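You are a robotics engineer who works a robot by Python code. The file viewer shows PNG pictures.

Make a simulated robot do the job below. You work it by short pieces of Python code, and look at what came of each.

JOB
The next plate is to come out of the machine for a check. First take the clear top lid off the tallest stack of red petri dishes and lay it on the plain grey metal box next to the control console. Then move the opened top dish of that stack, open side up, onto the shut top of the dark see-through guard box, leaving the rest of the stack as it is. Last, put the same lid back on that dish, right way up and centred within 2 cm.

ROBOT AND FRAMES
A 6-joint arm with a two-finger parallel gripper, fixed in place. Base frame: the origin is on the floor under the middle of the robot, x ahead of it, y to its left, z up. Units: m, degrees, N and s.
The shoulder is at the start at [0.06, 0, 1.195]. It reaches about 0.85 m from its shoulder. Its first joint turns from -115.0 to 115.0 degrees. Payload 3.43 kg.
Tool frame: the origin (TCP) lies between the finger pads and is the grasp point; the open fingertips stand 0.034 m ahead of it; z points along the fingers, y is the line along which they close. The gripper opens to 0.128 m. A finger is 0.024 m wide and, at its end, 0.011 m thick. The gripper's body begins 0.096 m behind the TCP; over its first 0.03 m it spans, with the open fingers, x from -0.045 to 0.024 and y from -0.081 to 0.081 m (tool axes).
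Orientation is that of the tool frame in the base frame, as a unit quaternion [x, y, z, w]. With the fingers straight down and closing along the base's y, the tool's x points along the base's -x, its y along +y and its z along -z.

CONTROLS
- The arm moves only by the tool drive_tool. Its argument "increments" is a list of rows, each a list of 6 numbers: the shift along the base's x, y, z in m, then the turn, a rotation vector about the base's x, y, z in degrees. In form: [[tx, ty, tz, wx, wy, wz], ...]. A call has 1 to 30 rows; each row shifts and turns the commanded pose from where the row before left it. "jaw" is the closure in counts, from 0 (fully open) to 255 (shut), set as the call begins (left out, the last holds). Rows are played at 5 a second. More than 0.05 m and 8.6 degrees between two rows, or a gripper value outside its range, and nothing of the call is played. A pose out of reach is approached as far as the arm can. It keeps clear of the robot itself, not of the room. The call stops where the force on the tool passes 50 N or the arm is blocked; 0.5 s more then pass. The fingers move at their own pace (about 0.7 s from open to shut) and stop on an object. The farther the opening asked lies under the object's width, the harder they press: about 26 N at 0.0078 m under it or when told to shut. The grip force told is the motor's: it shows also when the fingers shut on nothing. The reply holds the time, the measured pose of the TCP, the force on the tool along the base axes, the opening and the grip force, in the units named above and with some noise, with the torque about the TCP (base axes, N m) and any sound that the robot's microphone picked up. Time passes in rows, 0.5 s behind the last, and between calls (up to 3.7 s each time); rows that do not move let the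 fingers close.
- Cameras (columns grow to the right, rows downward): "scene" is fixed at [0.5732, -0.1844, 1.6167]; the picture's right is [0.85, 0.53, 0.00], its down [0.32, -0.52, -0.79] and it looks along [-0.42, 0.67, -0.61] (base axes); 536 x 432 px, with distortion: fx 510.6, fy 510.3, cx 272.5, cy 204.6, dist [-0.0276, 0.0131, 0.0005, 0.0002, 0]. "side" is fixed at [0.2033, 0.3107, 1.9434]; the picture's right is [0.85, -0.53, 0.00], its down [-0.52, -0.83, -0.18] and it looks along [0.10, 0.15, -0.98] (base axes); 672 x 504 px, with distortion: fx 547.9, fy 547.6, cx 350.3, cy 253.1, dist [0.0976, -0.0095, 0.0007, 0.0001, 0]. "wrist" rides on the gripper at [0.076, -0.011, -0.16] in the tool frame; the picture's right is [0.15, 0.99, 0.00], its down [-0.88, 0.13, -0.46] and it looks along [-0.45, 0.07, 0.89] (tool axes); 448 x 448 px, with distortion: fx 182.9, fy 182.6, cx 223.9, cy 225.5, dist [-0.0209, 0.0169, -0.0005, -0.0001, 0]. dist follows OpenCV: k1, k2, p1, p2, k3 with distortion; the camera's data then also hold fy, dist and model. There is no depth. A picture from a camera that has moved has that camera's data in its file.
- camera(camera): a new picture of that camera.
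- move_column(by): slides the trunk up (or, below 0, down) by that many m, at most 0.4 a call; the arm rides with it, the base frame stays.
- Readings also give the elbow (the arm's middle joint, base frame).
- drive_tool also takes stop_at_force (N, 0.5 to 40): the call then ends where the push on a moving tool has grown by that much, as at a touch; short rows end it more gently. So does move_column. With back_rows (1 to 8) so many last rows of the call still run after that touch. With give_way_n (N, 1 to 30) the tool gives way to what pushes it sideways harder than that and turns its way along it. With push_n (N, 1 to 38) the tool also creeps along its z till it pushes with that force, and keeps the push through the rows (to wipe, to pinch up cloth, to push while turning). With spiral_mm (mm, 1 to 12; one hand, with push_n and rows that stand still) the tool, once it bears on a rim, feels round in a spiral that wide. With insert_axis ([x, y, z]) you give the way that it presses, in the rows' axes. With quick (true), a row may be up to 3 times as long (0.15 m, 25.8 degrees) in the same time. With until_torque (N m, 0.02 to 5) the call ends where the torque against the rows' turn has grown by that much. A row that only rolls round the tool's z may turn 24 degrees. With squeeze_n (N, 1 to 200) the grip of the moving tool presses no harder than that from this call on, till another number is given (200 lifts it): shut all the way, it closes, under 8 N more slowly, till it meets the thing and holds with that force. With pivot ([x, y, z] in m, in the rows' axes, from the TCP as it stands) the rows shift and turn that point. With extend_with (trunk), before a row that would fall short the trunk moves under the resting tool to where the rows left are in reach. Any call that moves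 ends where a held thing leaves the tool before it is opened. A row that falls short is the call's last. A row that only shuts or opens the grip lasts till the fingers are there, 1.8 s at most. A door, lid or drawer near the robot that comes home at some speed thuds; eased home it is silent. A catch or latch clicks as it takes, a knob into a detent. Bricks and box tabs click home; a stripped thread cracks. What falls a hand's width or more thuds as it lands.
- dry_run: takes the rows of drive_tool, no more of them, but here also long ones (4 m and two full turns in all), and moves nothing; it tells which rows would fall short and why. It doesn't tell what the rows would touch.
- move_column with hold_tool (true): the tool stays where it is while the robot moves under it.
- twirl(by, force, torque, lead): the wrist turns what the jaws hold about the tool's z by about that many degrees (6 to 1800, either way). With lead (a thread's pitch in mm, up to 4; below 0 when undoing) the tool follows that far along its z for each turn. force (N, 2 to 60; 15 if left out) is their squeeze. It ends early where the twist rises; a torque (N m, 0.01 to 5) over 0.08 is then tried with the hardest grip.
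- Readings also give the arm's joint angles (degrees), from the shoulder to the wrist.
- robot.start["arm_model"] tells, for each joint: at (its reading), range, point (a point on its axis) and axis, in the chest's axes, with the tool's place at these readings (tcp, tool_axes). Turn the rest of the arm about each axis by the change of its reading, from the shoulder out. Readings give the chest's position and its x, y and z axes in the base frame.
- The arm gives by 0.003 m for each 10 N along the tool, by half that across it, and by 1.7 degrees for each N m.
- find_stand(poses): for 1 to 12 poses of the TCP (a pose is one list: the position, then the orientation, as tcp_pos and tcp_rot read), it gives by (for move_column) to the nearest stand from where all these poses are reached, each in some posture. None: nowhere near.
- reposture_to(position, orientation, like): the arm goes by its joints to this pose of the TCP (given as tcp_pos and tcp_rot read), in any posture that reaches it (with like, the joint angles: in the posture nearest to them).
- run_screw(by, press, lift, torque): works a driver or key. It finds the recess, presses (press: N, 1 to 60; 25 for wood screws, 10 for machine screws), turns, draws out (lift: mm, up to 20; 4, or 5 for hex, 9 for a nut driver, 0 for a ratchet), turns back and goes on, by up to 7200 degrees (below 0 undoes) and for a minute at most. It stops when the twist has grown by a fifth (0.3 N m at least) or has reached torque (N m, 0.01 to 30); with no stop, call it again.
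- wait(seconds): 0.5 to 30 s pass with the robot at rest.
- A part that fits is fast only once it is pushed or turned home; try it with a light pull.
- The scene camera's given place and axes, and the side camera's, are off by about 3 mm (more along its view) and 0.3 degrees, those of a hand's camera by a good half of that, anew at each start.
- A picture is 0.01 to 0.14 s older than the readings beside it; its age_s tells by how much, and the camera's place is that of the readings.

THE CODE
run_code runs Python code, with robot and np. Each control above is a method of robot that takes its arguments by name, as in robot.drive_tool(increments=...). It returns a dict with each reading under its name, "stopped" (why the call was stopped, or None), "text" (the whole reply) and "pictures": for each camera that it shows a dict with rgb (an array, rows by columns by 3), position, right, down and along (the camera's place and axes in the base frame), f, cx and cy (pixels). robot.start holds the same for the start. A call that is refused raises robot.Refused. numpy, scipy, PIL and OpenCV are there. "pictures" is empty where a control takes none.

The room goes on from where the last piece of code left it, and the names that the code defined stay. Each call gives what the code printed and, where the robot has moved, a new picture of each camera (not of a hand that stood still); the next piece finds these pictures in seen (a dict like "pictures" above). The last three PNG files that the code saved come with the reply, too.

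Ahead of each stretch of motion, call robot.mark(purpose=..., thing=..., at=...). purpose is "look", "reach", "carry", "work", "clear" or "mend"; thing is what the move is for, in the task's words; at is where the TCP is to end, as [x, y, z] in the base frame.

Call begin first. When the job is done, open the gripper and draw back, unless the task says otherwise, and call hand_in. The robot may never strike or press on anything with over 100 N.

Request:
begin()

```text
The code runs in /workdir/runs/start0.
time: 0.0
tcp_pos: [0.364, 0.252, 1.2101]
tcp_rot: [0.0, 1.0, 0.0, 0.0]
ft_force: [0.1, 0.5, 0.2]
torque: [0.02, -0.01, 0.01]
gripper_width: 0.1282
finger_force: 0.0
joint angles: [-39.5, 10.9, 0.0, 89.3, 0.0, 79.8, 39.5]
elbow: [0.1287, 0.0565, 1.4807]
trunk travel left (down, up): [-0.875, 0.115]
chest position: [0.0, -0.0, 1.1945]
chest axes: [[1.0, 0.0, 0.0], [0.0, 1.0, 0.0], [0.0, 0.0, 1.0]]
at 0 s; pictures: scene, wrist, side
```

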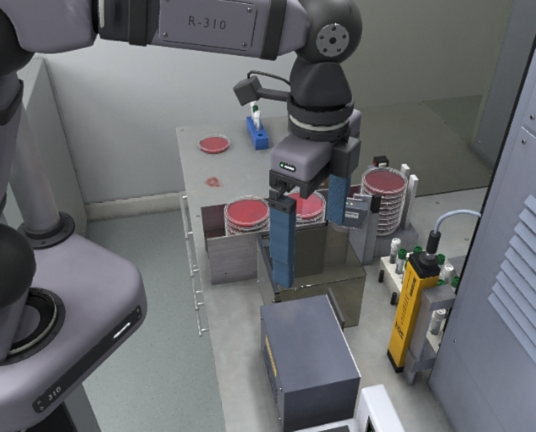

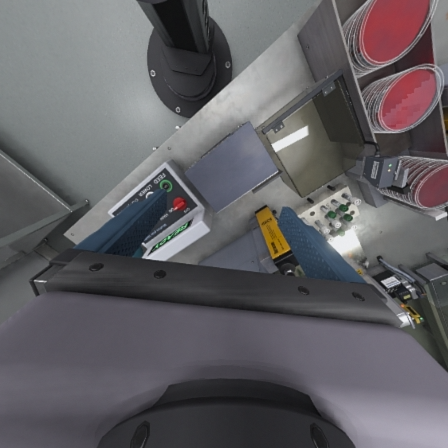

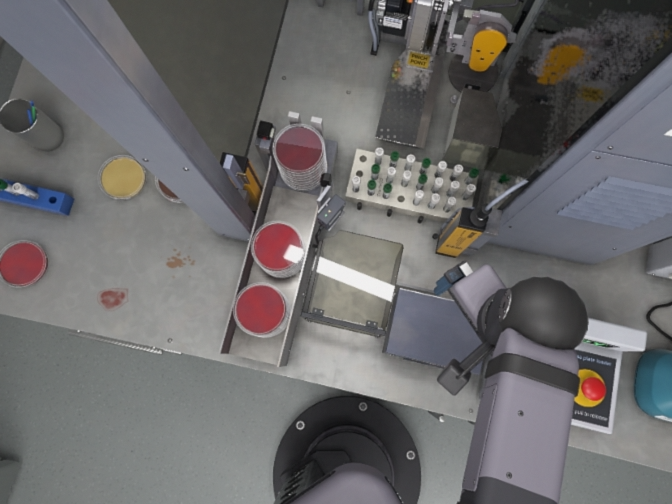

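```python
from PIL import Image
import cv2
print(robot.start.keys())
print(robot.start['arm_model'])
for k,p in robot.start['pictures'].items():
    print(k,{a:b for a,b in p.items() if a!='rgb'})
def up(p,box,s,name):
    im=Image.fromarray(p['rgb']).crop(box)
    im=im.resize((im.width*s,im.height*s),Image.BICUBIC); im.save(name)
P=robot.start['pictures']
up(P['scene'],(180,110,480,432),4,'a.png')
up(P['side'],(200,90,500,400),4,'b.png')
up(P['wrist'],(150,0,448,300),4,'c.png')
```

```text
dict_keys(['stopped', 'text', 'time', 'tcp_pos', 'tcp_rot', 'ft_force', 'torque', 'gripper_width', 'finger_force', 'joint angles', 'elbow', 'trunk travel left (down, up)', 'chest position', 'chest axes', 'pictures', 'arm_model'])
{'at': [-39.54, 10.85, 0.0, 89.31, 0.0, 79.84, 39.52], 'range': [[-112.0, 112.0], [-18.0, 155.0], [0.0, 0.0], [2.0, 147.0], [-164.0, 164.0], [-115.0, 115.0], [-172.0, 172.0]], 'point': [[0.06, 0.0, -0.1], [0.06, 0.0, 0.0], [0.0729, 0.0107, 0.0875], [0.1296, 0.0575, 0.2851], [0.208, 0.1222, 0.3024], [0.3644, 0.2513, 0.2661], [0.3644, 0.2513, 0.1961]], 'axis': [[0.0, 0.0, -1.0], [-0.6367, 0.7712, 0.0], [0.0, 0.0, 0.0], [-0.6367, 0.7712, 0.0], [0.7591, 0.6267, -0.1764], [-0.6367, 0.7711, 0.0], [0.0, -0.0001, -1.0]], 'slides': [False, False, False, False, False, False, False], 'tcp': [0.3644, 0.2513, 0.0151], 'tool_axes': [[-1.0, -0.0005, 0.0], [-0.0005, 1.0, -0.0001], [0.0, -0.0001, -1.0]]}
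scene {'position': array([ 0.5732, -0.1844,  1.6167]), 'right': array([0.8489, 0.5285, 0.    ]), 'down': array([ 0.3214, -0.5163, -0.7938]), 'along': array([-0.4195,  0.6739, -0.6082]), 'f': 510.6, 'cx': 272.5, 'cy': 204.6, 'fy': 510.3, 'dist': array([-0.0276,  0.0131,  0.0005,  0.0002,  0.    ]), 'model': 'radial', 'age_s': 0.087}
wrist {'position': array([0.2883, 0.2382, 1.3685]), 'right': array([-0.1473,  0.9891, -0.    ]), 'down': array([0.8807, 0.1312, 0.4553]), 'along': array([ 0.4503,  0.0671, -0.8903]), 'f': 182.9, 'cx': 223.9, 'cy': 225.5, 'fy': 182.6, 'dist': array([-0.0209,  0.0169, -0.0005, -0.0001,  0.    ]), 'model': 'radial', 'age_s': 0.033}
side {'position': array([0.2033, 0.3107, 1.9434]), 'right': array([ 0.8463, -0.5327,  0.    ]), 'down': array([-0.5239, -0.8323, -0.181 ]), 'along': array([ 0.0964,  0.1532, -0.9835]), 'f': 547.9, 'cx': 350.3, 'cy': 253.1, 'fy': 547.6, 'dist': array([ 0.0976, -0.0095,  0.0007,  0.0001,  0.    ]), 'model': 'radial', 'age_s': 0.062}
at 0 s; pictures: a.png, b.png, c.png
```

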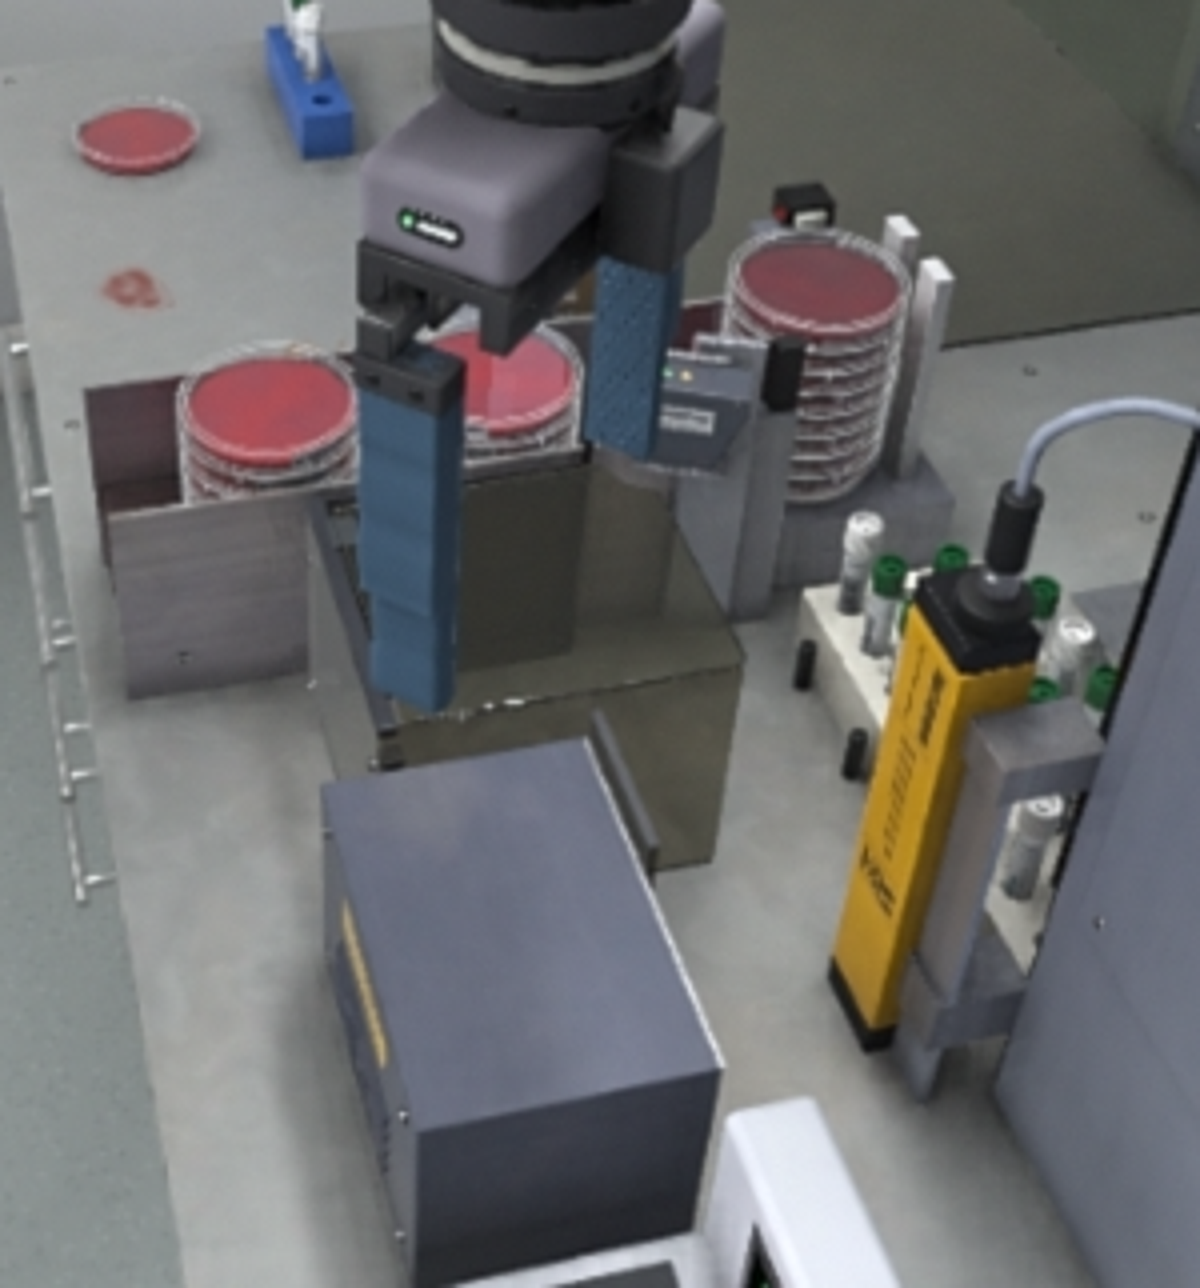

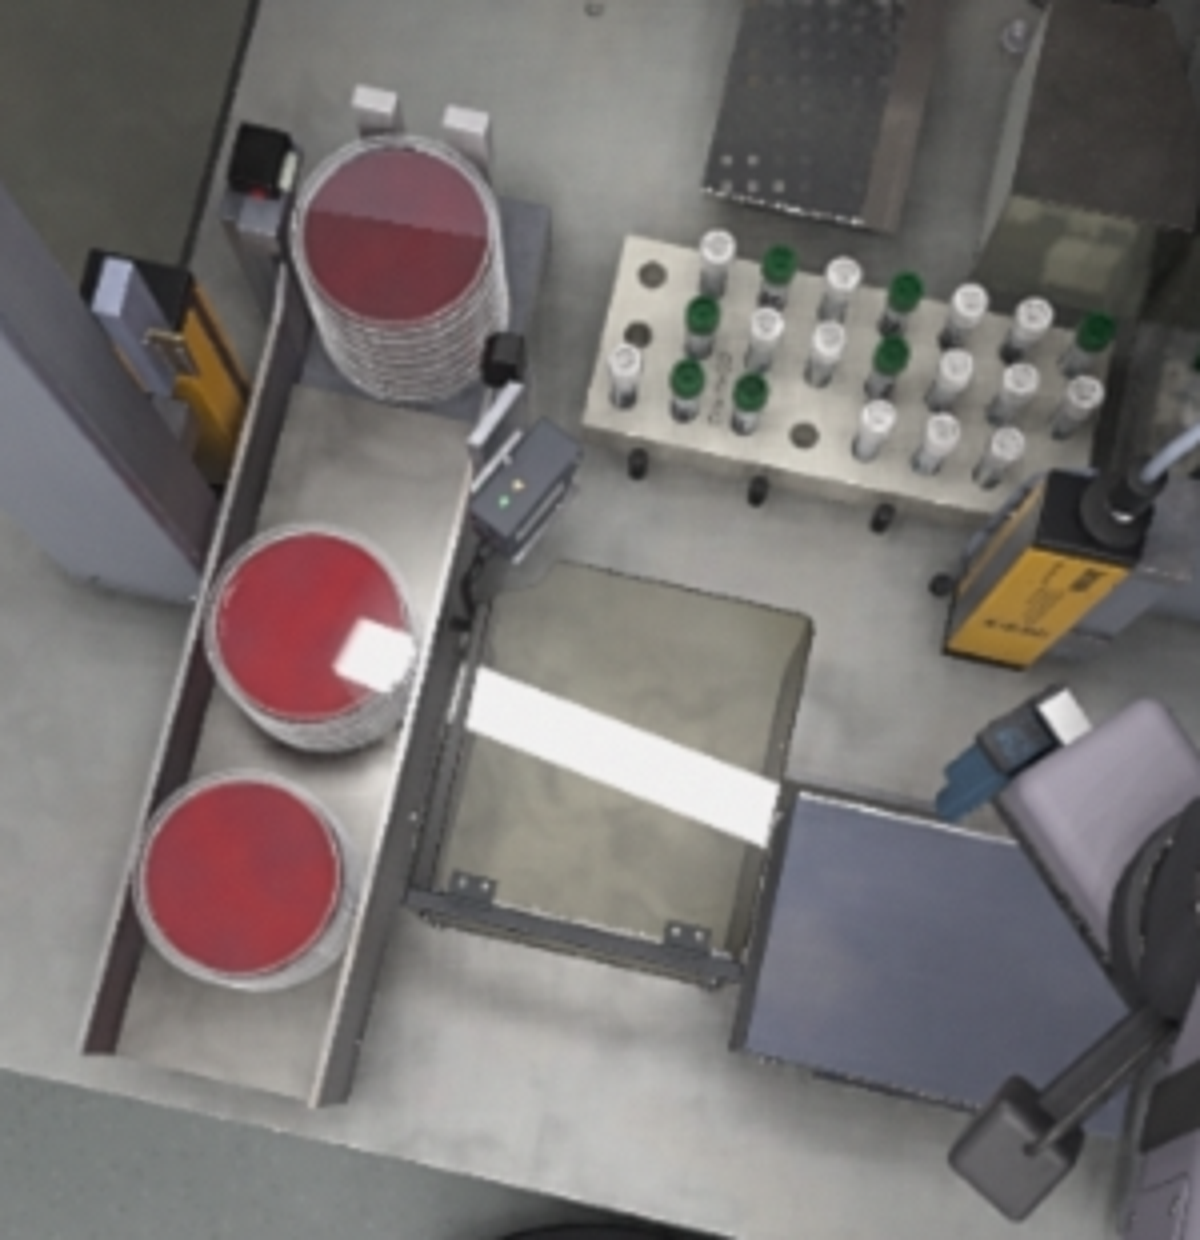

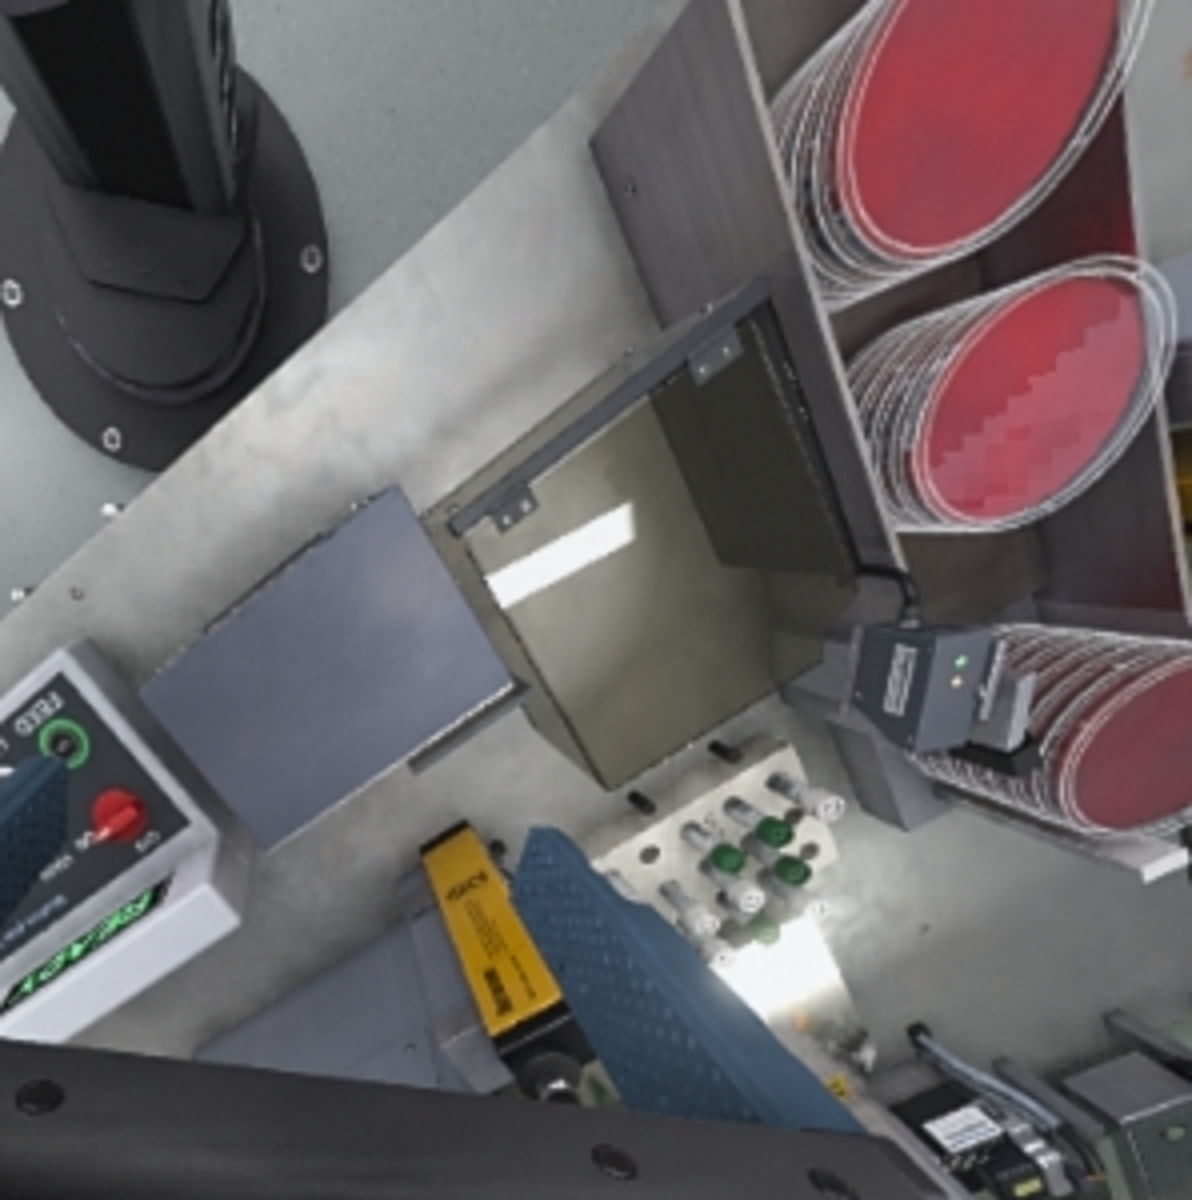

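```python
def K(p): return np.array([[p['f'],0,p['cx']],[0,p['fy'],p['cy']],[0,0,1.]])
def Rm(p): return np.array([p['right'],p['down'],p['along']])
def ray(p,uv):
    n=cv2.undistortPoints(np.array([[uv]],float),K(p),np.array(p['dist']))[0,0]
    d=Rm(p).T@np.array([n[0],n[1],1]); return np.array(p['position']),d/np.linalg.norm(d)
def proj(p,X):
    X=np.atleast_2d(X).astype(float); Y=(X-p['position'])@Rm(p).T
    return cv2.projectPoints(Y,np.zeros(3),np.zeros(3),K(p),np.array(p['dist']))[0][:,0]
def tri(*obs):
    A=np.zeros((3,3));b=np.zeros(3)
    for p,uv in obs:
        o,d=ray(p,uv);M=np.eye(3)-np.outer(d,d);A+=M;b+=M@o
    X=np.linalg.solve(A,b)
    return X.round(4),[ (proj(p,X)[0]-uv).round(1) for p,uv in obs]
def onz(p,uv,z):
    o,d=ray(p,uv);return (o+d*(z-o[2])/d[2]).round(4)
S,D,W=P['scene'],P['side'],P['wrist']
s=lambda x,y:(180+(x+.5)/4-.5,110+(y+.5)/4-.5)
d=lambda x,y:(200+(x+.5)/4-.5,90+(y+.5)/4-.5)
w=lambda x,y:(150+(x+.5)/4-.5,0+(y+.5)/4-.5)
print('C',tri((S,s(820,285)),(D,d(396,235))))
print('B',tri((S,s(492,377)),(D,d(311,625))))
print('A',tri((S,s(271,407)),(D,d(240,877))))
print('grey',tri((S,s(325,786)),(D,d(745,1045)),(W,w(397,487))))
print('grey',tri((S,s(588,740)),(D,d(800,793)),(W,w(515,686))))
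print('grey',tri((S,s(722,1068)),(W,w(268,853))))
print('grey',tri((S,s(417,1132)),(W,w(141,693))))
print('guard',tri((S,s(743,660)),(D,d(812,618)),(W,w(612,790))))
print('post1',tri((S,s(902,225)),(D,d(375,100))))
print('post2',tri((S,s(936,268)),(D,d(466,121))))
print('sensor',tri((S,s(803,193)),(D,d(260,150))))
print('sensor2',tri((S,s(785,345)),(D,d(504,350))))
up(S,(340,140,440,270),9,'a.png')
up(D,(245,100,355,230),9,'b.png')
up(S,(200,170,340,290),8,'c.png')
```

```text
C (array([0.3161, 0.6612, 1.0236]), [array([ 0.2, -0. ]), array([-0.1,  0.2])])
B (array([0.1946, 0.5378, 0.9955]), [array([-0.1,  0. ]), array([ 0. , -0.1])])
A (array([0.1129, 0.4596, 0.9945]), [array([-0.5,  0. ]), array([ 0.2, -0.5])])
grey (array([0.2605, 0.2824, 0.9763]), [array([0.2, 0.3]), array([ 1.1, -0.4]), array([ 0.6, -1.5])])
grey (array([0.3406, 0.3614, 0.9775]), [array([0.2, 0. ]), array([ 1. , -0.5]), array([ 0.3, -1.1])])
grey (array([0.4542, 0.2454, 0.9797]), [array([ 0.7, -0.2]), array([-0.2, -0.4])])
grey (array([0.3743, 0.1676, 0.977 ]), [array([ 1. , -0.1]), array([-0.3, -0.6])])
guard (array([0.3832, 0.4219, 0.996 ]), [array([ 0.9, -0.2]), array([0.5, 0.3]), array([ 0.3, -0.8])])
post1 (array([0.3385, 0.7126, 1.0393]), [array([ 0.2, -0. ]), array([-0.1,  0.3])])
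post2 (array([0.367 , 0.6832, 1.0398]), [array([ 0.2, -0. ]), array([-0.1,  0.2])])
sensor (array([0.283 , 0.7194, 1.037 ]), [array([ 1. , -0.2]), array([-0.5,  1.1])])
sensor2 (array([0.3267, 0.5872, 1.0362]), [array([ 0.3, -0. ]), array([-0.2,  0.3])])
at 0 s; pictures: a.png, b.png, c.png
```

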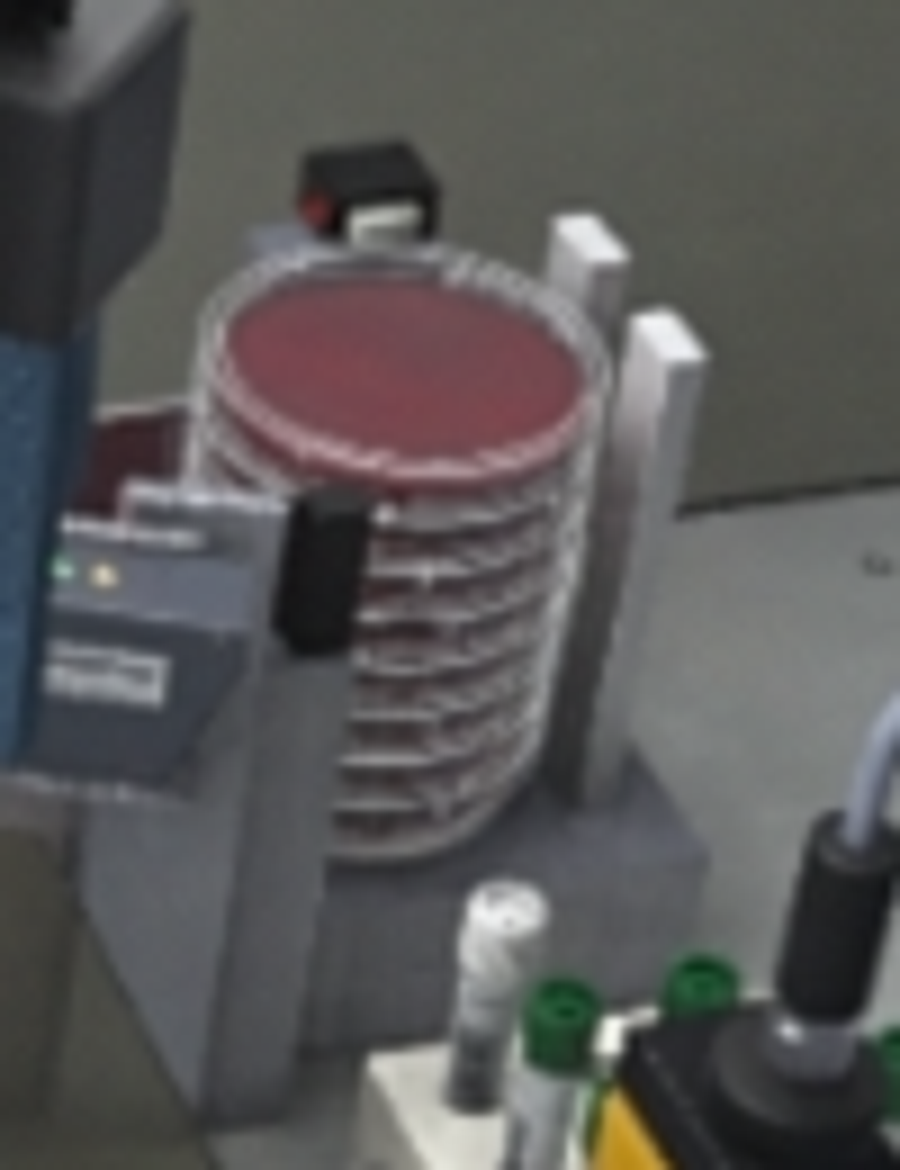

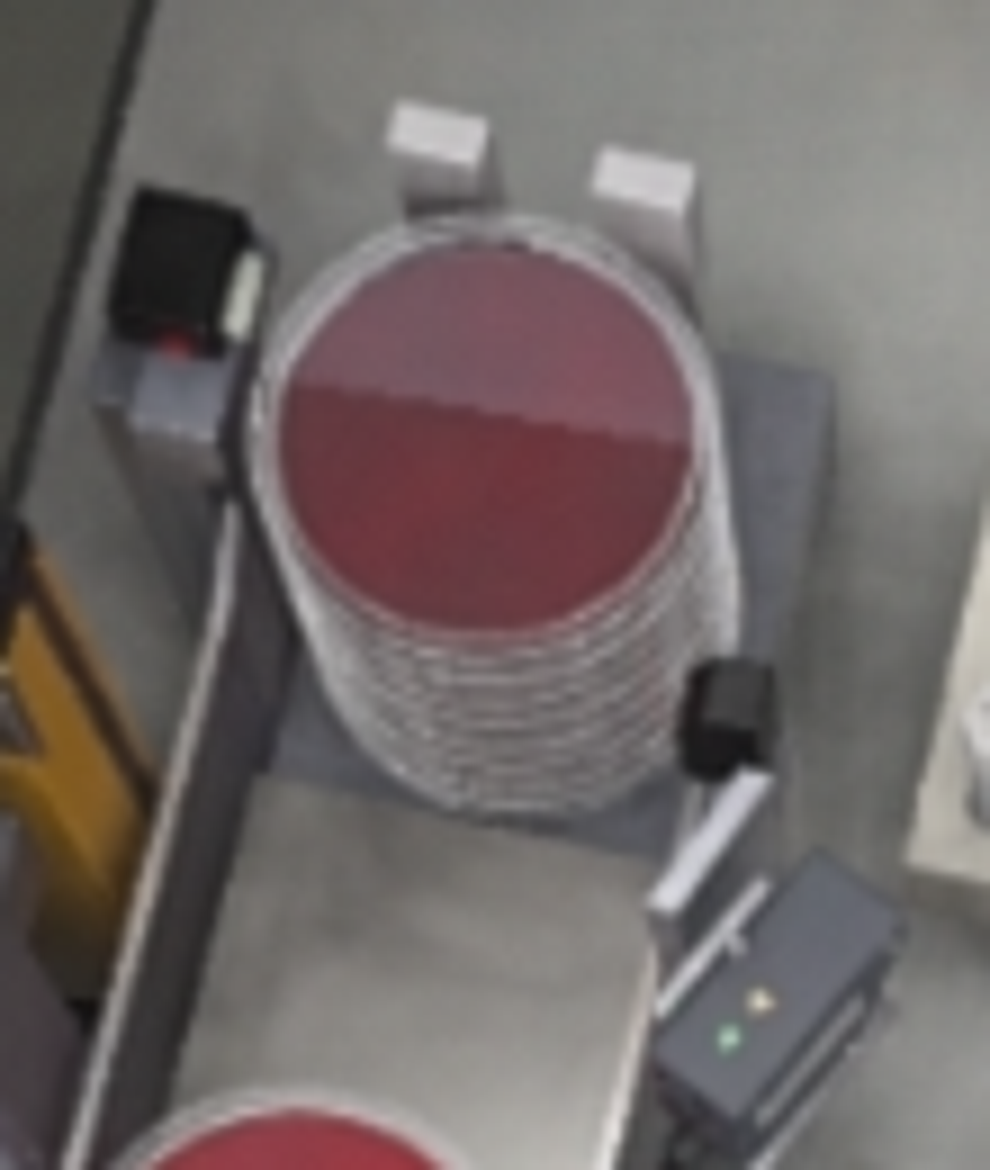

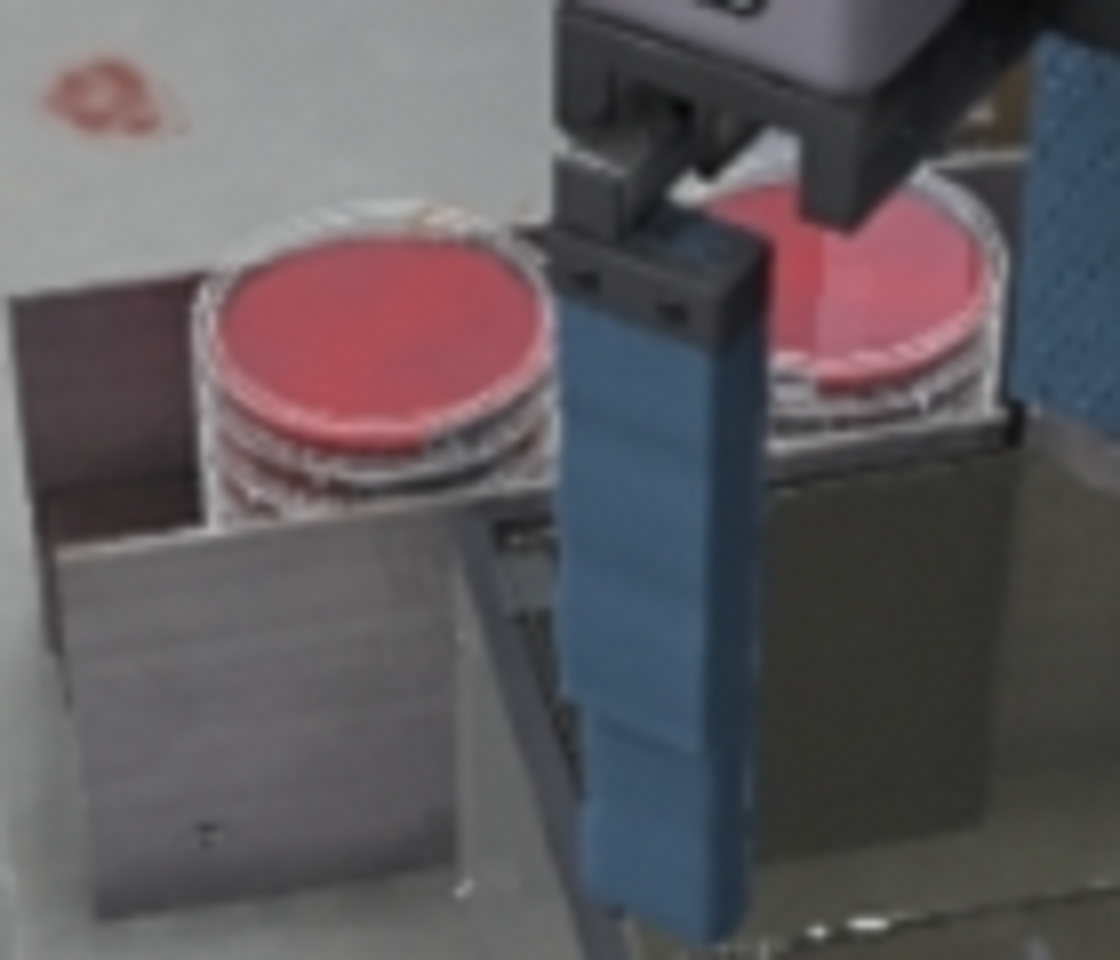

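```python
def avg(cam,n=8):
    ims=[]
    for i in range(n):
        p=robot.camera(camera=cam)['pictures'][cam]; ims.append(p['rgb'].astype(float))
    p=dict(p); p['f32']=np.mean(ims,0); p['rgb']=p['f32'].round().astype(np.uint8); return p
S0,D0,W0=avg('scene'),avg('side'),avg('wrist')
up(D0,(0,0,336,300),4,'a.png')
up(W0,(300,40,448,300),6,'b.png')
up(S0,(0,0,536,432),2,'c.png')
print('table',tri((S,s(1030,371)),(D,d(594,9))), tri((S,s(712,862)),(D,d(778,630))))
print('wall', tri((S,s(128,697)),(W,w(592,143)),(D,d(347,1100))))
print('wall top', tri((S,s(108,515)),(D,d(315,1105))),tri((S,s(85,388)),(D,d(85,1052))))
print('stain',tri((S,s(133,288)),(D,(113,298))))
```

```text
table (array([0.4364, 0.7053, 0.995 ]), [array([ 9.6, -2.6]), array([-4.9,  9.8])]) (array([0.3852, 0.4395, 0.8481]), [array([ 4.6, -0.6]), array([-1.9,  3.9])])
wall (array([0.091 , 0.3601, 0.8645]), [array([0.5, 0.7]), array([ 0.7, -2.5]), array([ 0.7, -0.6])])
wall top (array([0.0897, 0.3597, 0.9876]), [array([0., 0.]), array([-0., -0.])]) (array([0.0189, 0.4315, 0.9865]), [array([-0.2,  0. ]), array([ 0.1, -0.2])])
stain (array([-0.1265,  0.6488,  0.8658]), [array([-0.1,  0. ]), array([ 0.1, -0.2])])
at 0 s; pictures: a.png, b.png, c.png
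```

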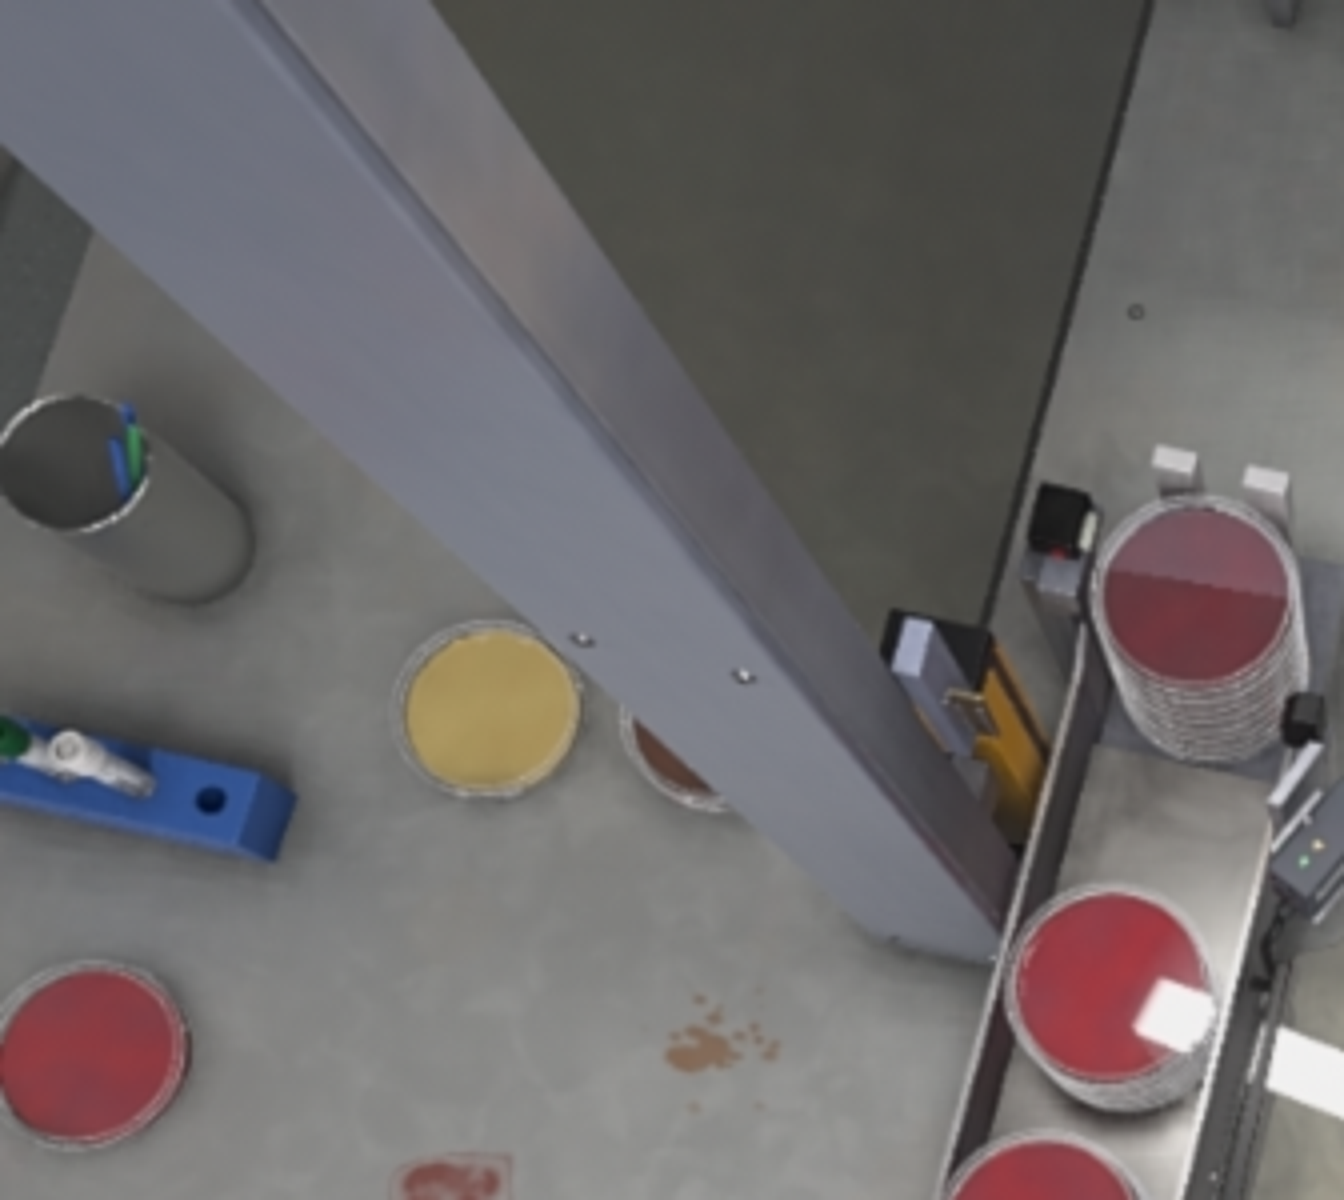

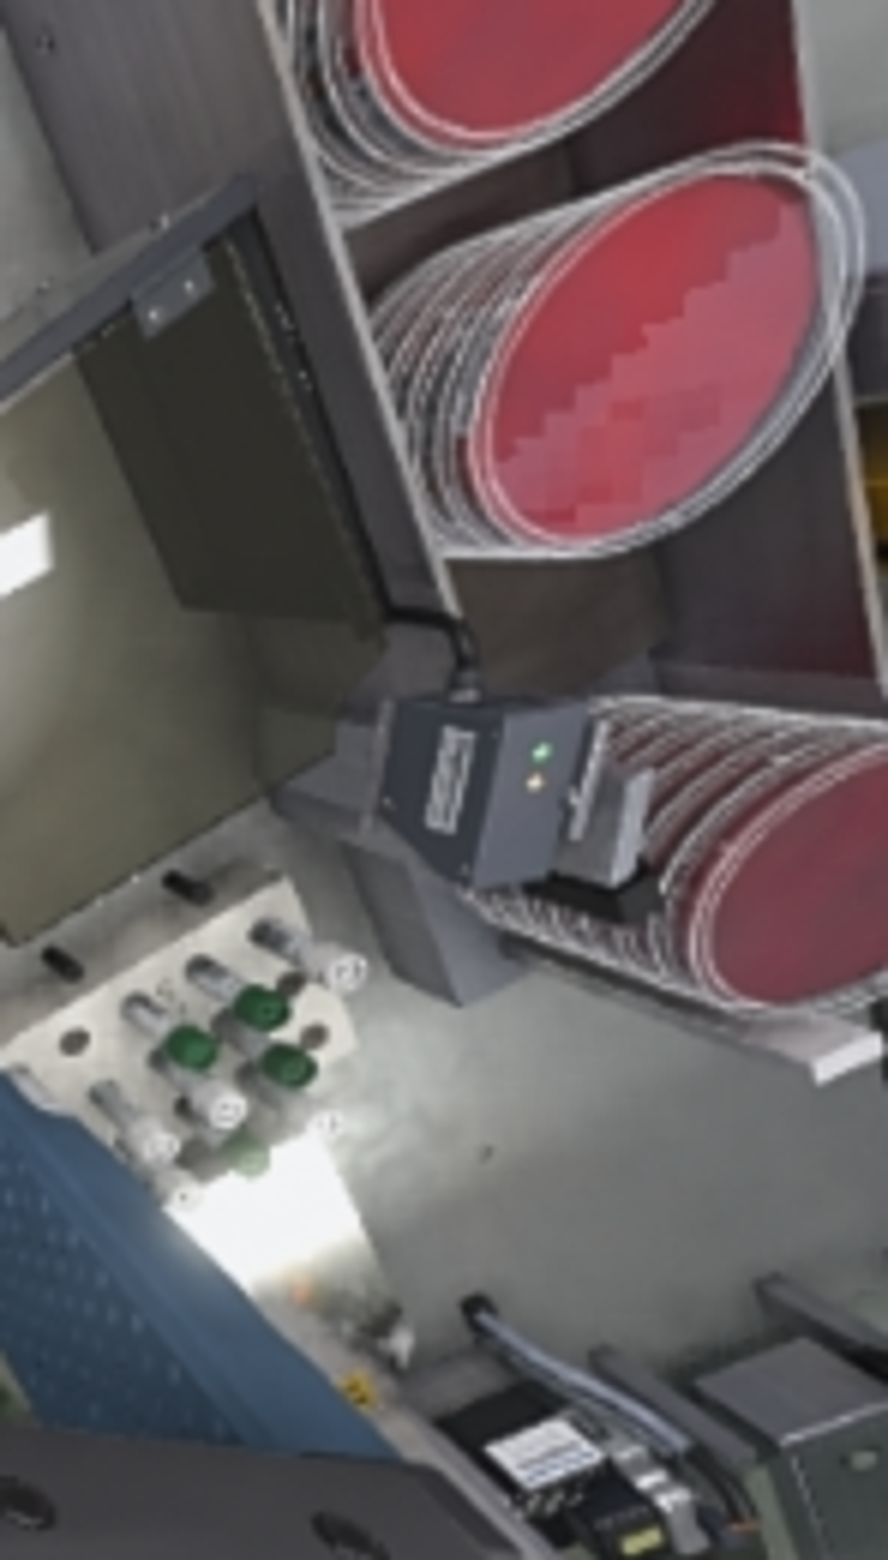

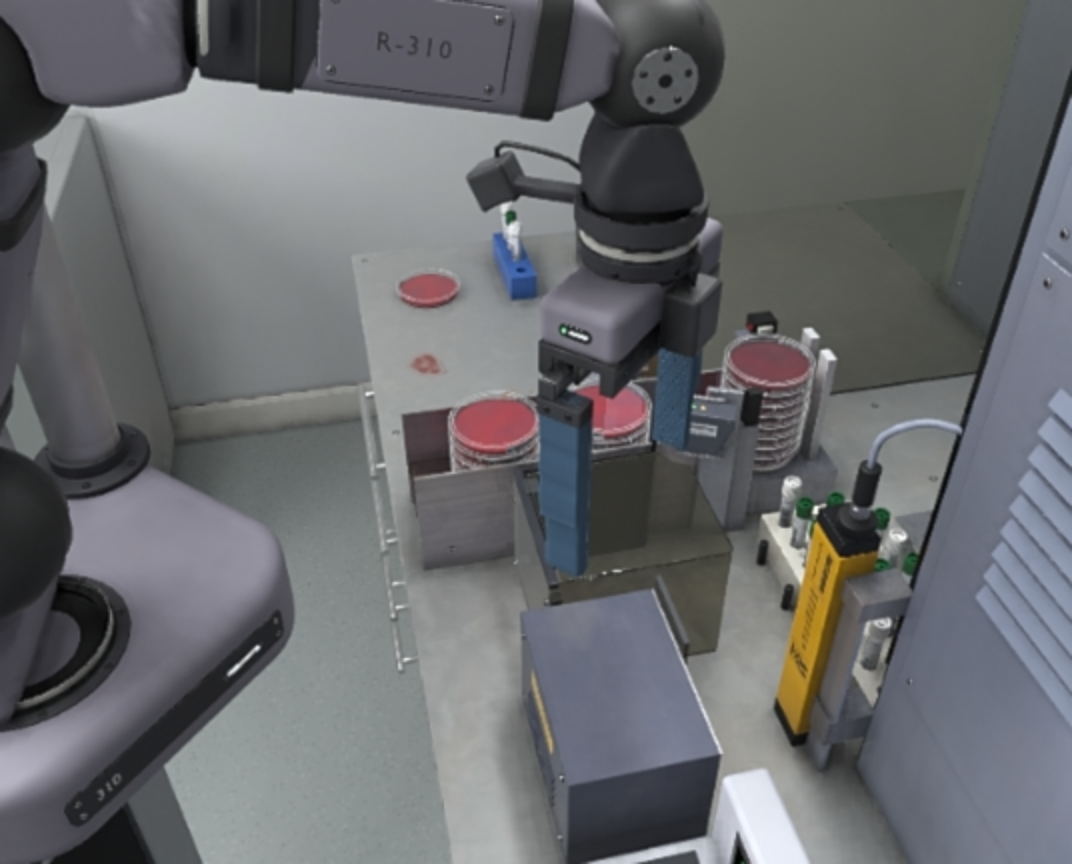

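```python
a=lambda x,y:((x+.5)/4-.5,(y+.5)/4-.5)
U=np.array([1,1,0])/2**.5; V=np.array([1,-1,0])/2**.5
C=np.array([0.3161,0.6612,1.03])
def uv(X): X=np.array(X)-C; return (round(X@U,4),round(X@V,4),round(X[2]+C[2],4))
zt=.865
for nm,q in dict(fl=(865,925),fb=(990,965),pan1=(1150,0),pan2=(988,620)).items():
    X=onz(D,a(*q),zt);print(nm,X,uv(X))
for nm,qs in dict(fr=[(255,0),(760,625),(1000,925)],rr=[(430,0),(880,645),(1015,850)]).items():
    for q in qs:
        for z in (0.865,1.0,1.2,1.4):
            X=onz(D,a(*q),z);print(nm,q,z,X,uv(X))
for q in [(835,392),(975,374)]:
    X=onz(S,(q[0]/2,q[1]/2),zt);print(X,uv(X))
for q in [(860,765),(930,862)]:
    X=onz(S,(q[0]/2,q[1]/2),zt);print('cab',X,uv(X))
X=tri((S,s(1015,492)),(D,d(1140,492)));print('lc',X)
X=tri((S,s(965,670)),(D,d(1040,545)));print('lc',X, uv(X[0]))
for z in (1.05,1.1,1.15): print(uv(onz(D,a(990,630),z)),uv(onz(D,a(915,640),z)))
```

```text
fl [0.1051 0.6606 0.865 ] (np.float64(-0.1496), np.float64(-0.1488), np.float64(0.865))
fb [0.1474 0.6099 0.865 ] (np.float64(-0.1556), np.float64(-0.083), np.float64(0.865))
pan1 [0.4887 1.018  0.865 ] (np.float64(0.3743), np.float64(-0.1302), np.float64(0.865))
pan2 [0.2383 0.7667 0.865 ] (np.float64(0.0196), np.float64(-0.1296), np.float64(0.865))
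fr (255, 0) 0.865 [0.0884 1.2557 0.865 ] (np.float64(0.2594), np.float64(-0.5814), np.float64(0.865))
fr (255, 0) 1.0 [0.1028 1.1374 1.    ] (np.float64(0.1859), np.float64(-0.4876), np.float64(1.0))
fr (255, 0) 1.2 [0.1241 0.9622 1.2   ] (np.float64(0.0771), np.float64(-0.3486), np.float64(1.2))
fr (255, 0) 1.4 [0.1454 0.7869 1.4   ] (np.float64(-0.0318), np.float64(-0.2096), np.float64(1.4))
fr (760, 625) 0.865 [0.1386 0.8252 0.865 ] (np.float64(-0.0095), np.float64(-0.2415), np.float64(0.865))
fr (760, 625) 1.0 [0.1467 0.7608 1.    ] (np.float64(-0.0494), np.float64(-0.1902), np.float64(1.0))
fr (760, 625) 1.2 [0.1587 0.6653 1.2   ] (np.float64(-0.1084), np.float64(-0.1142), np.float64(1.2))
fr (760, 625) 1.4 [0.1707 0.5699 1.4   ] (np.float64(-0.1674), np.float64(-0.0383), np.float64(1.4))
fr (1000, 925) 0.865 [0.162  0.6249 0.865 ] (np.float64(-0.1346), np.float64(-0.0833), np.float64(0.865))
fr (1000, 925) 1.0 [0.1672 0.5856 1.    ] (np.float64(-0.1587), np.float64(-0.0518), np.float64(1.0))
fr (1000, 925) 1.2 [0.1748 0.5273 1.2   ] (np.float64(-0.1946), np.float64(-0.0052), np.float64(1.2))
fr (1000, 925) 1.4 [0.1825 0.469  1.4   ] (np.float64(-0.2304), np.float64(0.0414), np.float64(1.4))
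rr (430, 0) 0.865 [0.165  1.2115 0.865 ] (np.float64(0.2823), np.float64(-0.496), np.float64(0.865))
rr (430, 0) 1.0 [0.1698 1.0987 1.    ] (np.float64(0.2059), np.float64(-0.4128), np.float64(1.0))
rr (430, 0) 1.2 [0.1769 0.9317 1.2   ] (np.float64(0.0928), np.float64(-0.2897), np.float64(1.2))
rr (430, 0) 1.4 [0.184  0.7646 1.4   ] (np.float64(-0.0203), np.float64(-0.1665), np.float64(1.4))
rr (880, 645) 0.865 [0.1849 0.784  0.865 ] (np.float64(-0.0059), np.float64(-0.1796), np.float64(0.865))
rr (880, 645) 1.0 [0.1872 0.7248 1.    ] (np.float64(-0.0462), np.float64(-0.1361), np.float64(1.0))
rr (880, 645) 1.2 [0.1906 0.637  1.2   ] (np.float64(-0.1059), np.float64(-0.0716), np.float64(1.2))
rr (880, 645) 1.4 [0.194  0.5492 1.4   ] (np.float64(-0.1655), np.float64(-0.0071), np.float64(1.4))
rr (1015, 850) 0.865 [0.188  0.6545 0.865 ] (np.float64(-0.0953), np.float64(-0.0858), np.float64(0.865))
rr (1015, 850) 1.0 [0.19   0.6114 1.    ] (np.float64(-0.1244), np.float64(-0.054), np.float64(1.0))
rr (1015, 850) 1.2 [0.1928 0.5477 1.2   ] (np.float64(-0.1674), np.float64(-0.0069), np.float64(1.2))
rr (1015, 850) 1.4 [0.1956 0.4839 1.4   ] (np.float64(-0.2106), np.float64(0.0402), np.float64(1.4))
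[0.3414 0.8684 0.865 ] (np.float64(0.1644), np.float64(-0.1286), np.float64(0.865))
[0.4804 1.0006 0.865 ] (np.float64(0.3562), np.float64(-0.1238), np.float64(0.865))
cab [0.536  0.3728 0.865 ] (np.float64(-0.0484), np.float64(0.3594), np.float64(0.865))
cab [0.6095 0.3183 0.865 ] (np.float64(-0.035), np.float64(0.4499), np.float64(0.865))
lc (array([0.479 , 0.3794, 1.1633]), [array([-1.1,  0.2]), array([ 0.6, -0.9])])
lc (array([0.4715, 0.3933, 1.0606]), [array([-3.6,  0.5]), array([ 1.7, -2.8])]) (np.float64(-0.0795), np.float64(0.2993), np.float64(1.0606))
(np.float64(-0.0441), np.float64(-0.0766), np.float64(1.05)) (np.float64(-0.0556), np.float64(-0.1063), np.float64(1.05))
(np.float64(-0.06), np.float64(-0.0629), np.float64(1.1)) (np.float64(-0.0709), np.float64(-0.0909), np.float64(1.1))
(np.float64(-0.0758), np.float64(-0.0492), np.float64(1.15)) (np.float64(-0.0861), np.float64(-0.0756), np.float64(1.15))
at 0 s; pictures: none, as the robot has not moved
```

```python
from scipy.spatial.transform import Rotation as Ro, Slerp
from scipy.optimize import least_squares
def Rtool(h,al):
    h,al=np.radians([h,al]); f=np.array([np.cos(h),np.sin(h),0]); up_=np.array([0,0,1.])
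    z=f*np.sin(al)-up_*np.cos(al); y=np.cross(up_,f); x=np.cross(y,z); return np.column_stack([x,y,z])
AM=robot.start['arm_model']
def fk(q,chest=1.1945):
    R=np.eye(3);t=np.zeros(3);pts=[]
    for i in range(7):
        ax=np.array(AM['axis'][i]);p=np.array(AM['point'][i]);pts.append(R@p+t+[0,0,chest])
        if np.linalg.norm(ax)<.5: continue
        Ri=Ro.from_rotvec(ax/np.linalg.norm(ax)*np.radians(q[i]-AM['at'][i])).as_matrix()
        t=t+R@(p-Ri@p);R=R@Ri
    return R@np.array(AM['tcp'])+t+[0,0,chest],R@np.array(AM['tool_axes']).T,pts
def ik(p,R,q0,chest=1.1945):
    idx=[0,1,3,4,5,6]
    def f(x):
        q=np.zeros(7);q[idx]=x;P_,R_,_=fk(q,chest)
        return np.r_[(P_-p)*1000,np.degrees(Ro.from_matrix(R_@R.T).as_rotvec())*4]
    r=least_squares(f,np.array(q0,float)[idx]);q=np.zeros(7);q[idx]=r.x;return q,r.cost
q0=robot.start['joint angles']
print(Ro.from_matrix(Rtool(0,0)).as_quat())
def tcp_from_corner(cen,h,al,e=0.003):
    # cen: x,y of the disc centre and z of the lowest fingertip corner
    R=Rtool(h,al);f=np.array([np.cos(np.radians(h)),np.sin(np.radians(h)),0])
    return np.array(cen)-e*f-R@np.array([0.012,0,0.034])
for al in (28,30,32,35):
  for nm,cen in dict(C=(.3161,.6612,1.023),Cup=(.3161,.6612,1.07),grey=(.357,.264,.978),guard=(.28,.42,1.0)).items():
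    p=tcp_from_corner(cen,72,al);R=Rtool(72,al);q,c=ik(p,R,q0)
    print(al,nm,p.round(3),q.round(0),round(c,2))
p=tcp_from_corner((.3161,.6612,1.023),72,32)
rv=np.degrees(Ro.from_matrix(Rtool(72,32)@Rtool(0,0).T).as_rotvec())
print(robot.dry_run(increments=[list(p-np.array(robot.start['tcp_pos']))+list(rv)])['text'])
up(S0,(255,170,385,300),8,'a.png')
up(D0,(285,195,425,365),7,'b.png')
up(W0,(40,170,400,300),4,'c.png')
```

```text
[0. 1. 0. 0.]
28 C [0.314 0.653 1.059] [-68.  62.   0.  39.   2.  51.  -5.] 0.0
28 Cup [0.314 0.653 1.106] [-68.  62.   0.  30.   2.  60.  -4.] 0.0
28 grey [0.354 0.256 1.014] [-29.  14.   0. 134.  61.  21. -99.] 0.0
28 guard [0.277 0.412 1.036] [-59.  18.   0. 121.  25.  14. -36.] 0.0
30 C [0.313 0.652 1.058] [-68.  59.   0.  46.   3.  45.  -5.] 0.0
30 Cup [0.313 0.652 1.105] [-68.  57.   0.  40.   2.  53.  -5.] 0.0
30 grey [0.354 0.255 1.013] [ -28.   14.    0.  136.   70.   22. -108.] 0.0
30 guard [0.277 0.411 1.035] [-59.  18.   0. 123.  35.  12. -46.] 0.0
32 C [0.313 0.651 1.058] [-68.  56.   0.  52.   3.  40.  -6.] 0.0
32 Cup [0.313 0.651 1.105] [-68.  54.   0.  47.   3.  47.  -5.] 0.0
32 grey [0.354 0.254 1.013] [ -27.   14.    0.  137.   77.   23. -117.] 0.0
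32 guard [0.277 0.41  1.035] [-58.  17.   0. 125.  50.   9. -62.] 0.0
35 C [0.312 0.649 1.058] [-68.  53.   0.  59.   4.  33.  -7.] 0.0
35 Cup [0.312 0.649 1.105] [-68.  50.   0.  55.   4.  40.  -6.] 0.0
35 grey [0.353 0.252 1.013] [-25.  14.   0. 139. -92. -25.  51.] 0.0
35 guard [0.276 0.408 1.035] [-58.  17.   0. 128. -95.  -8.  83.] 0.0
every row is in reach
at 0 s; pictures: scene, wrist, side, a.png, b.png, c.png
```

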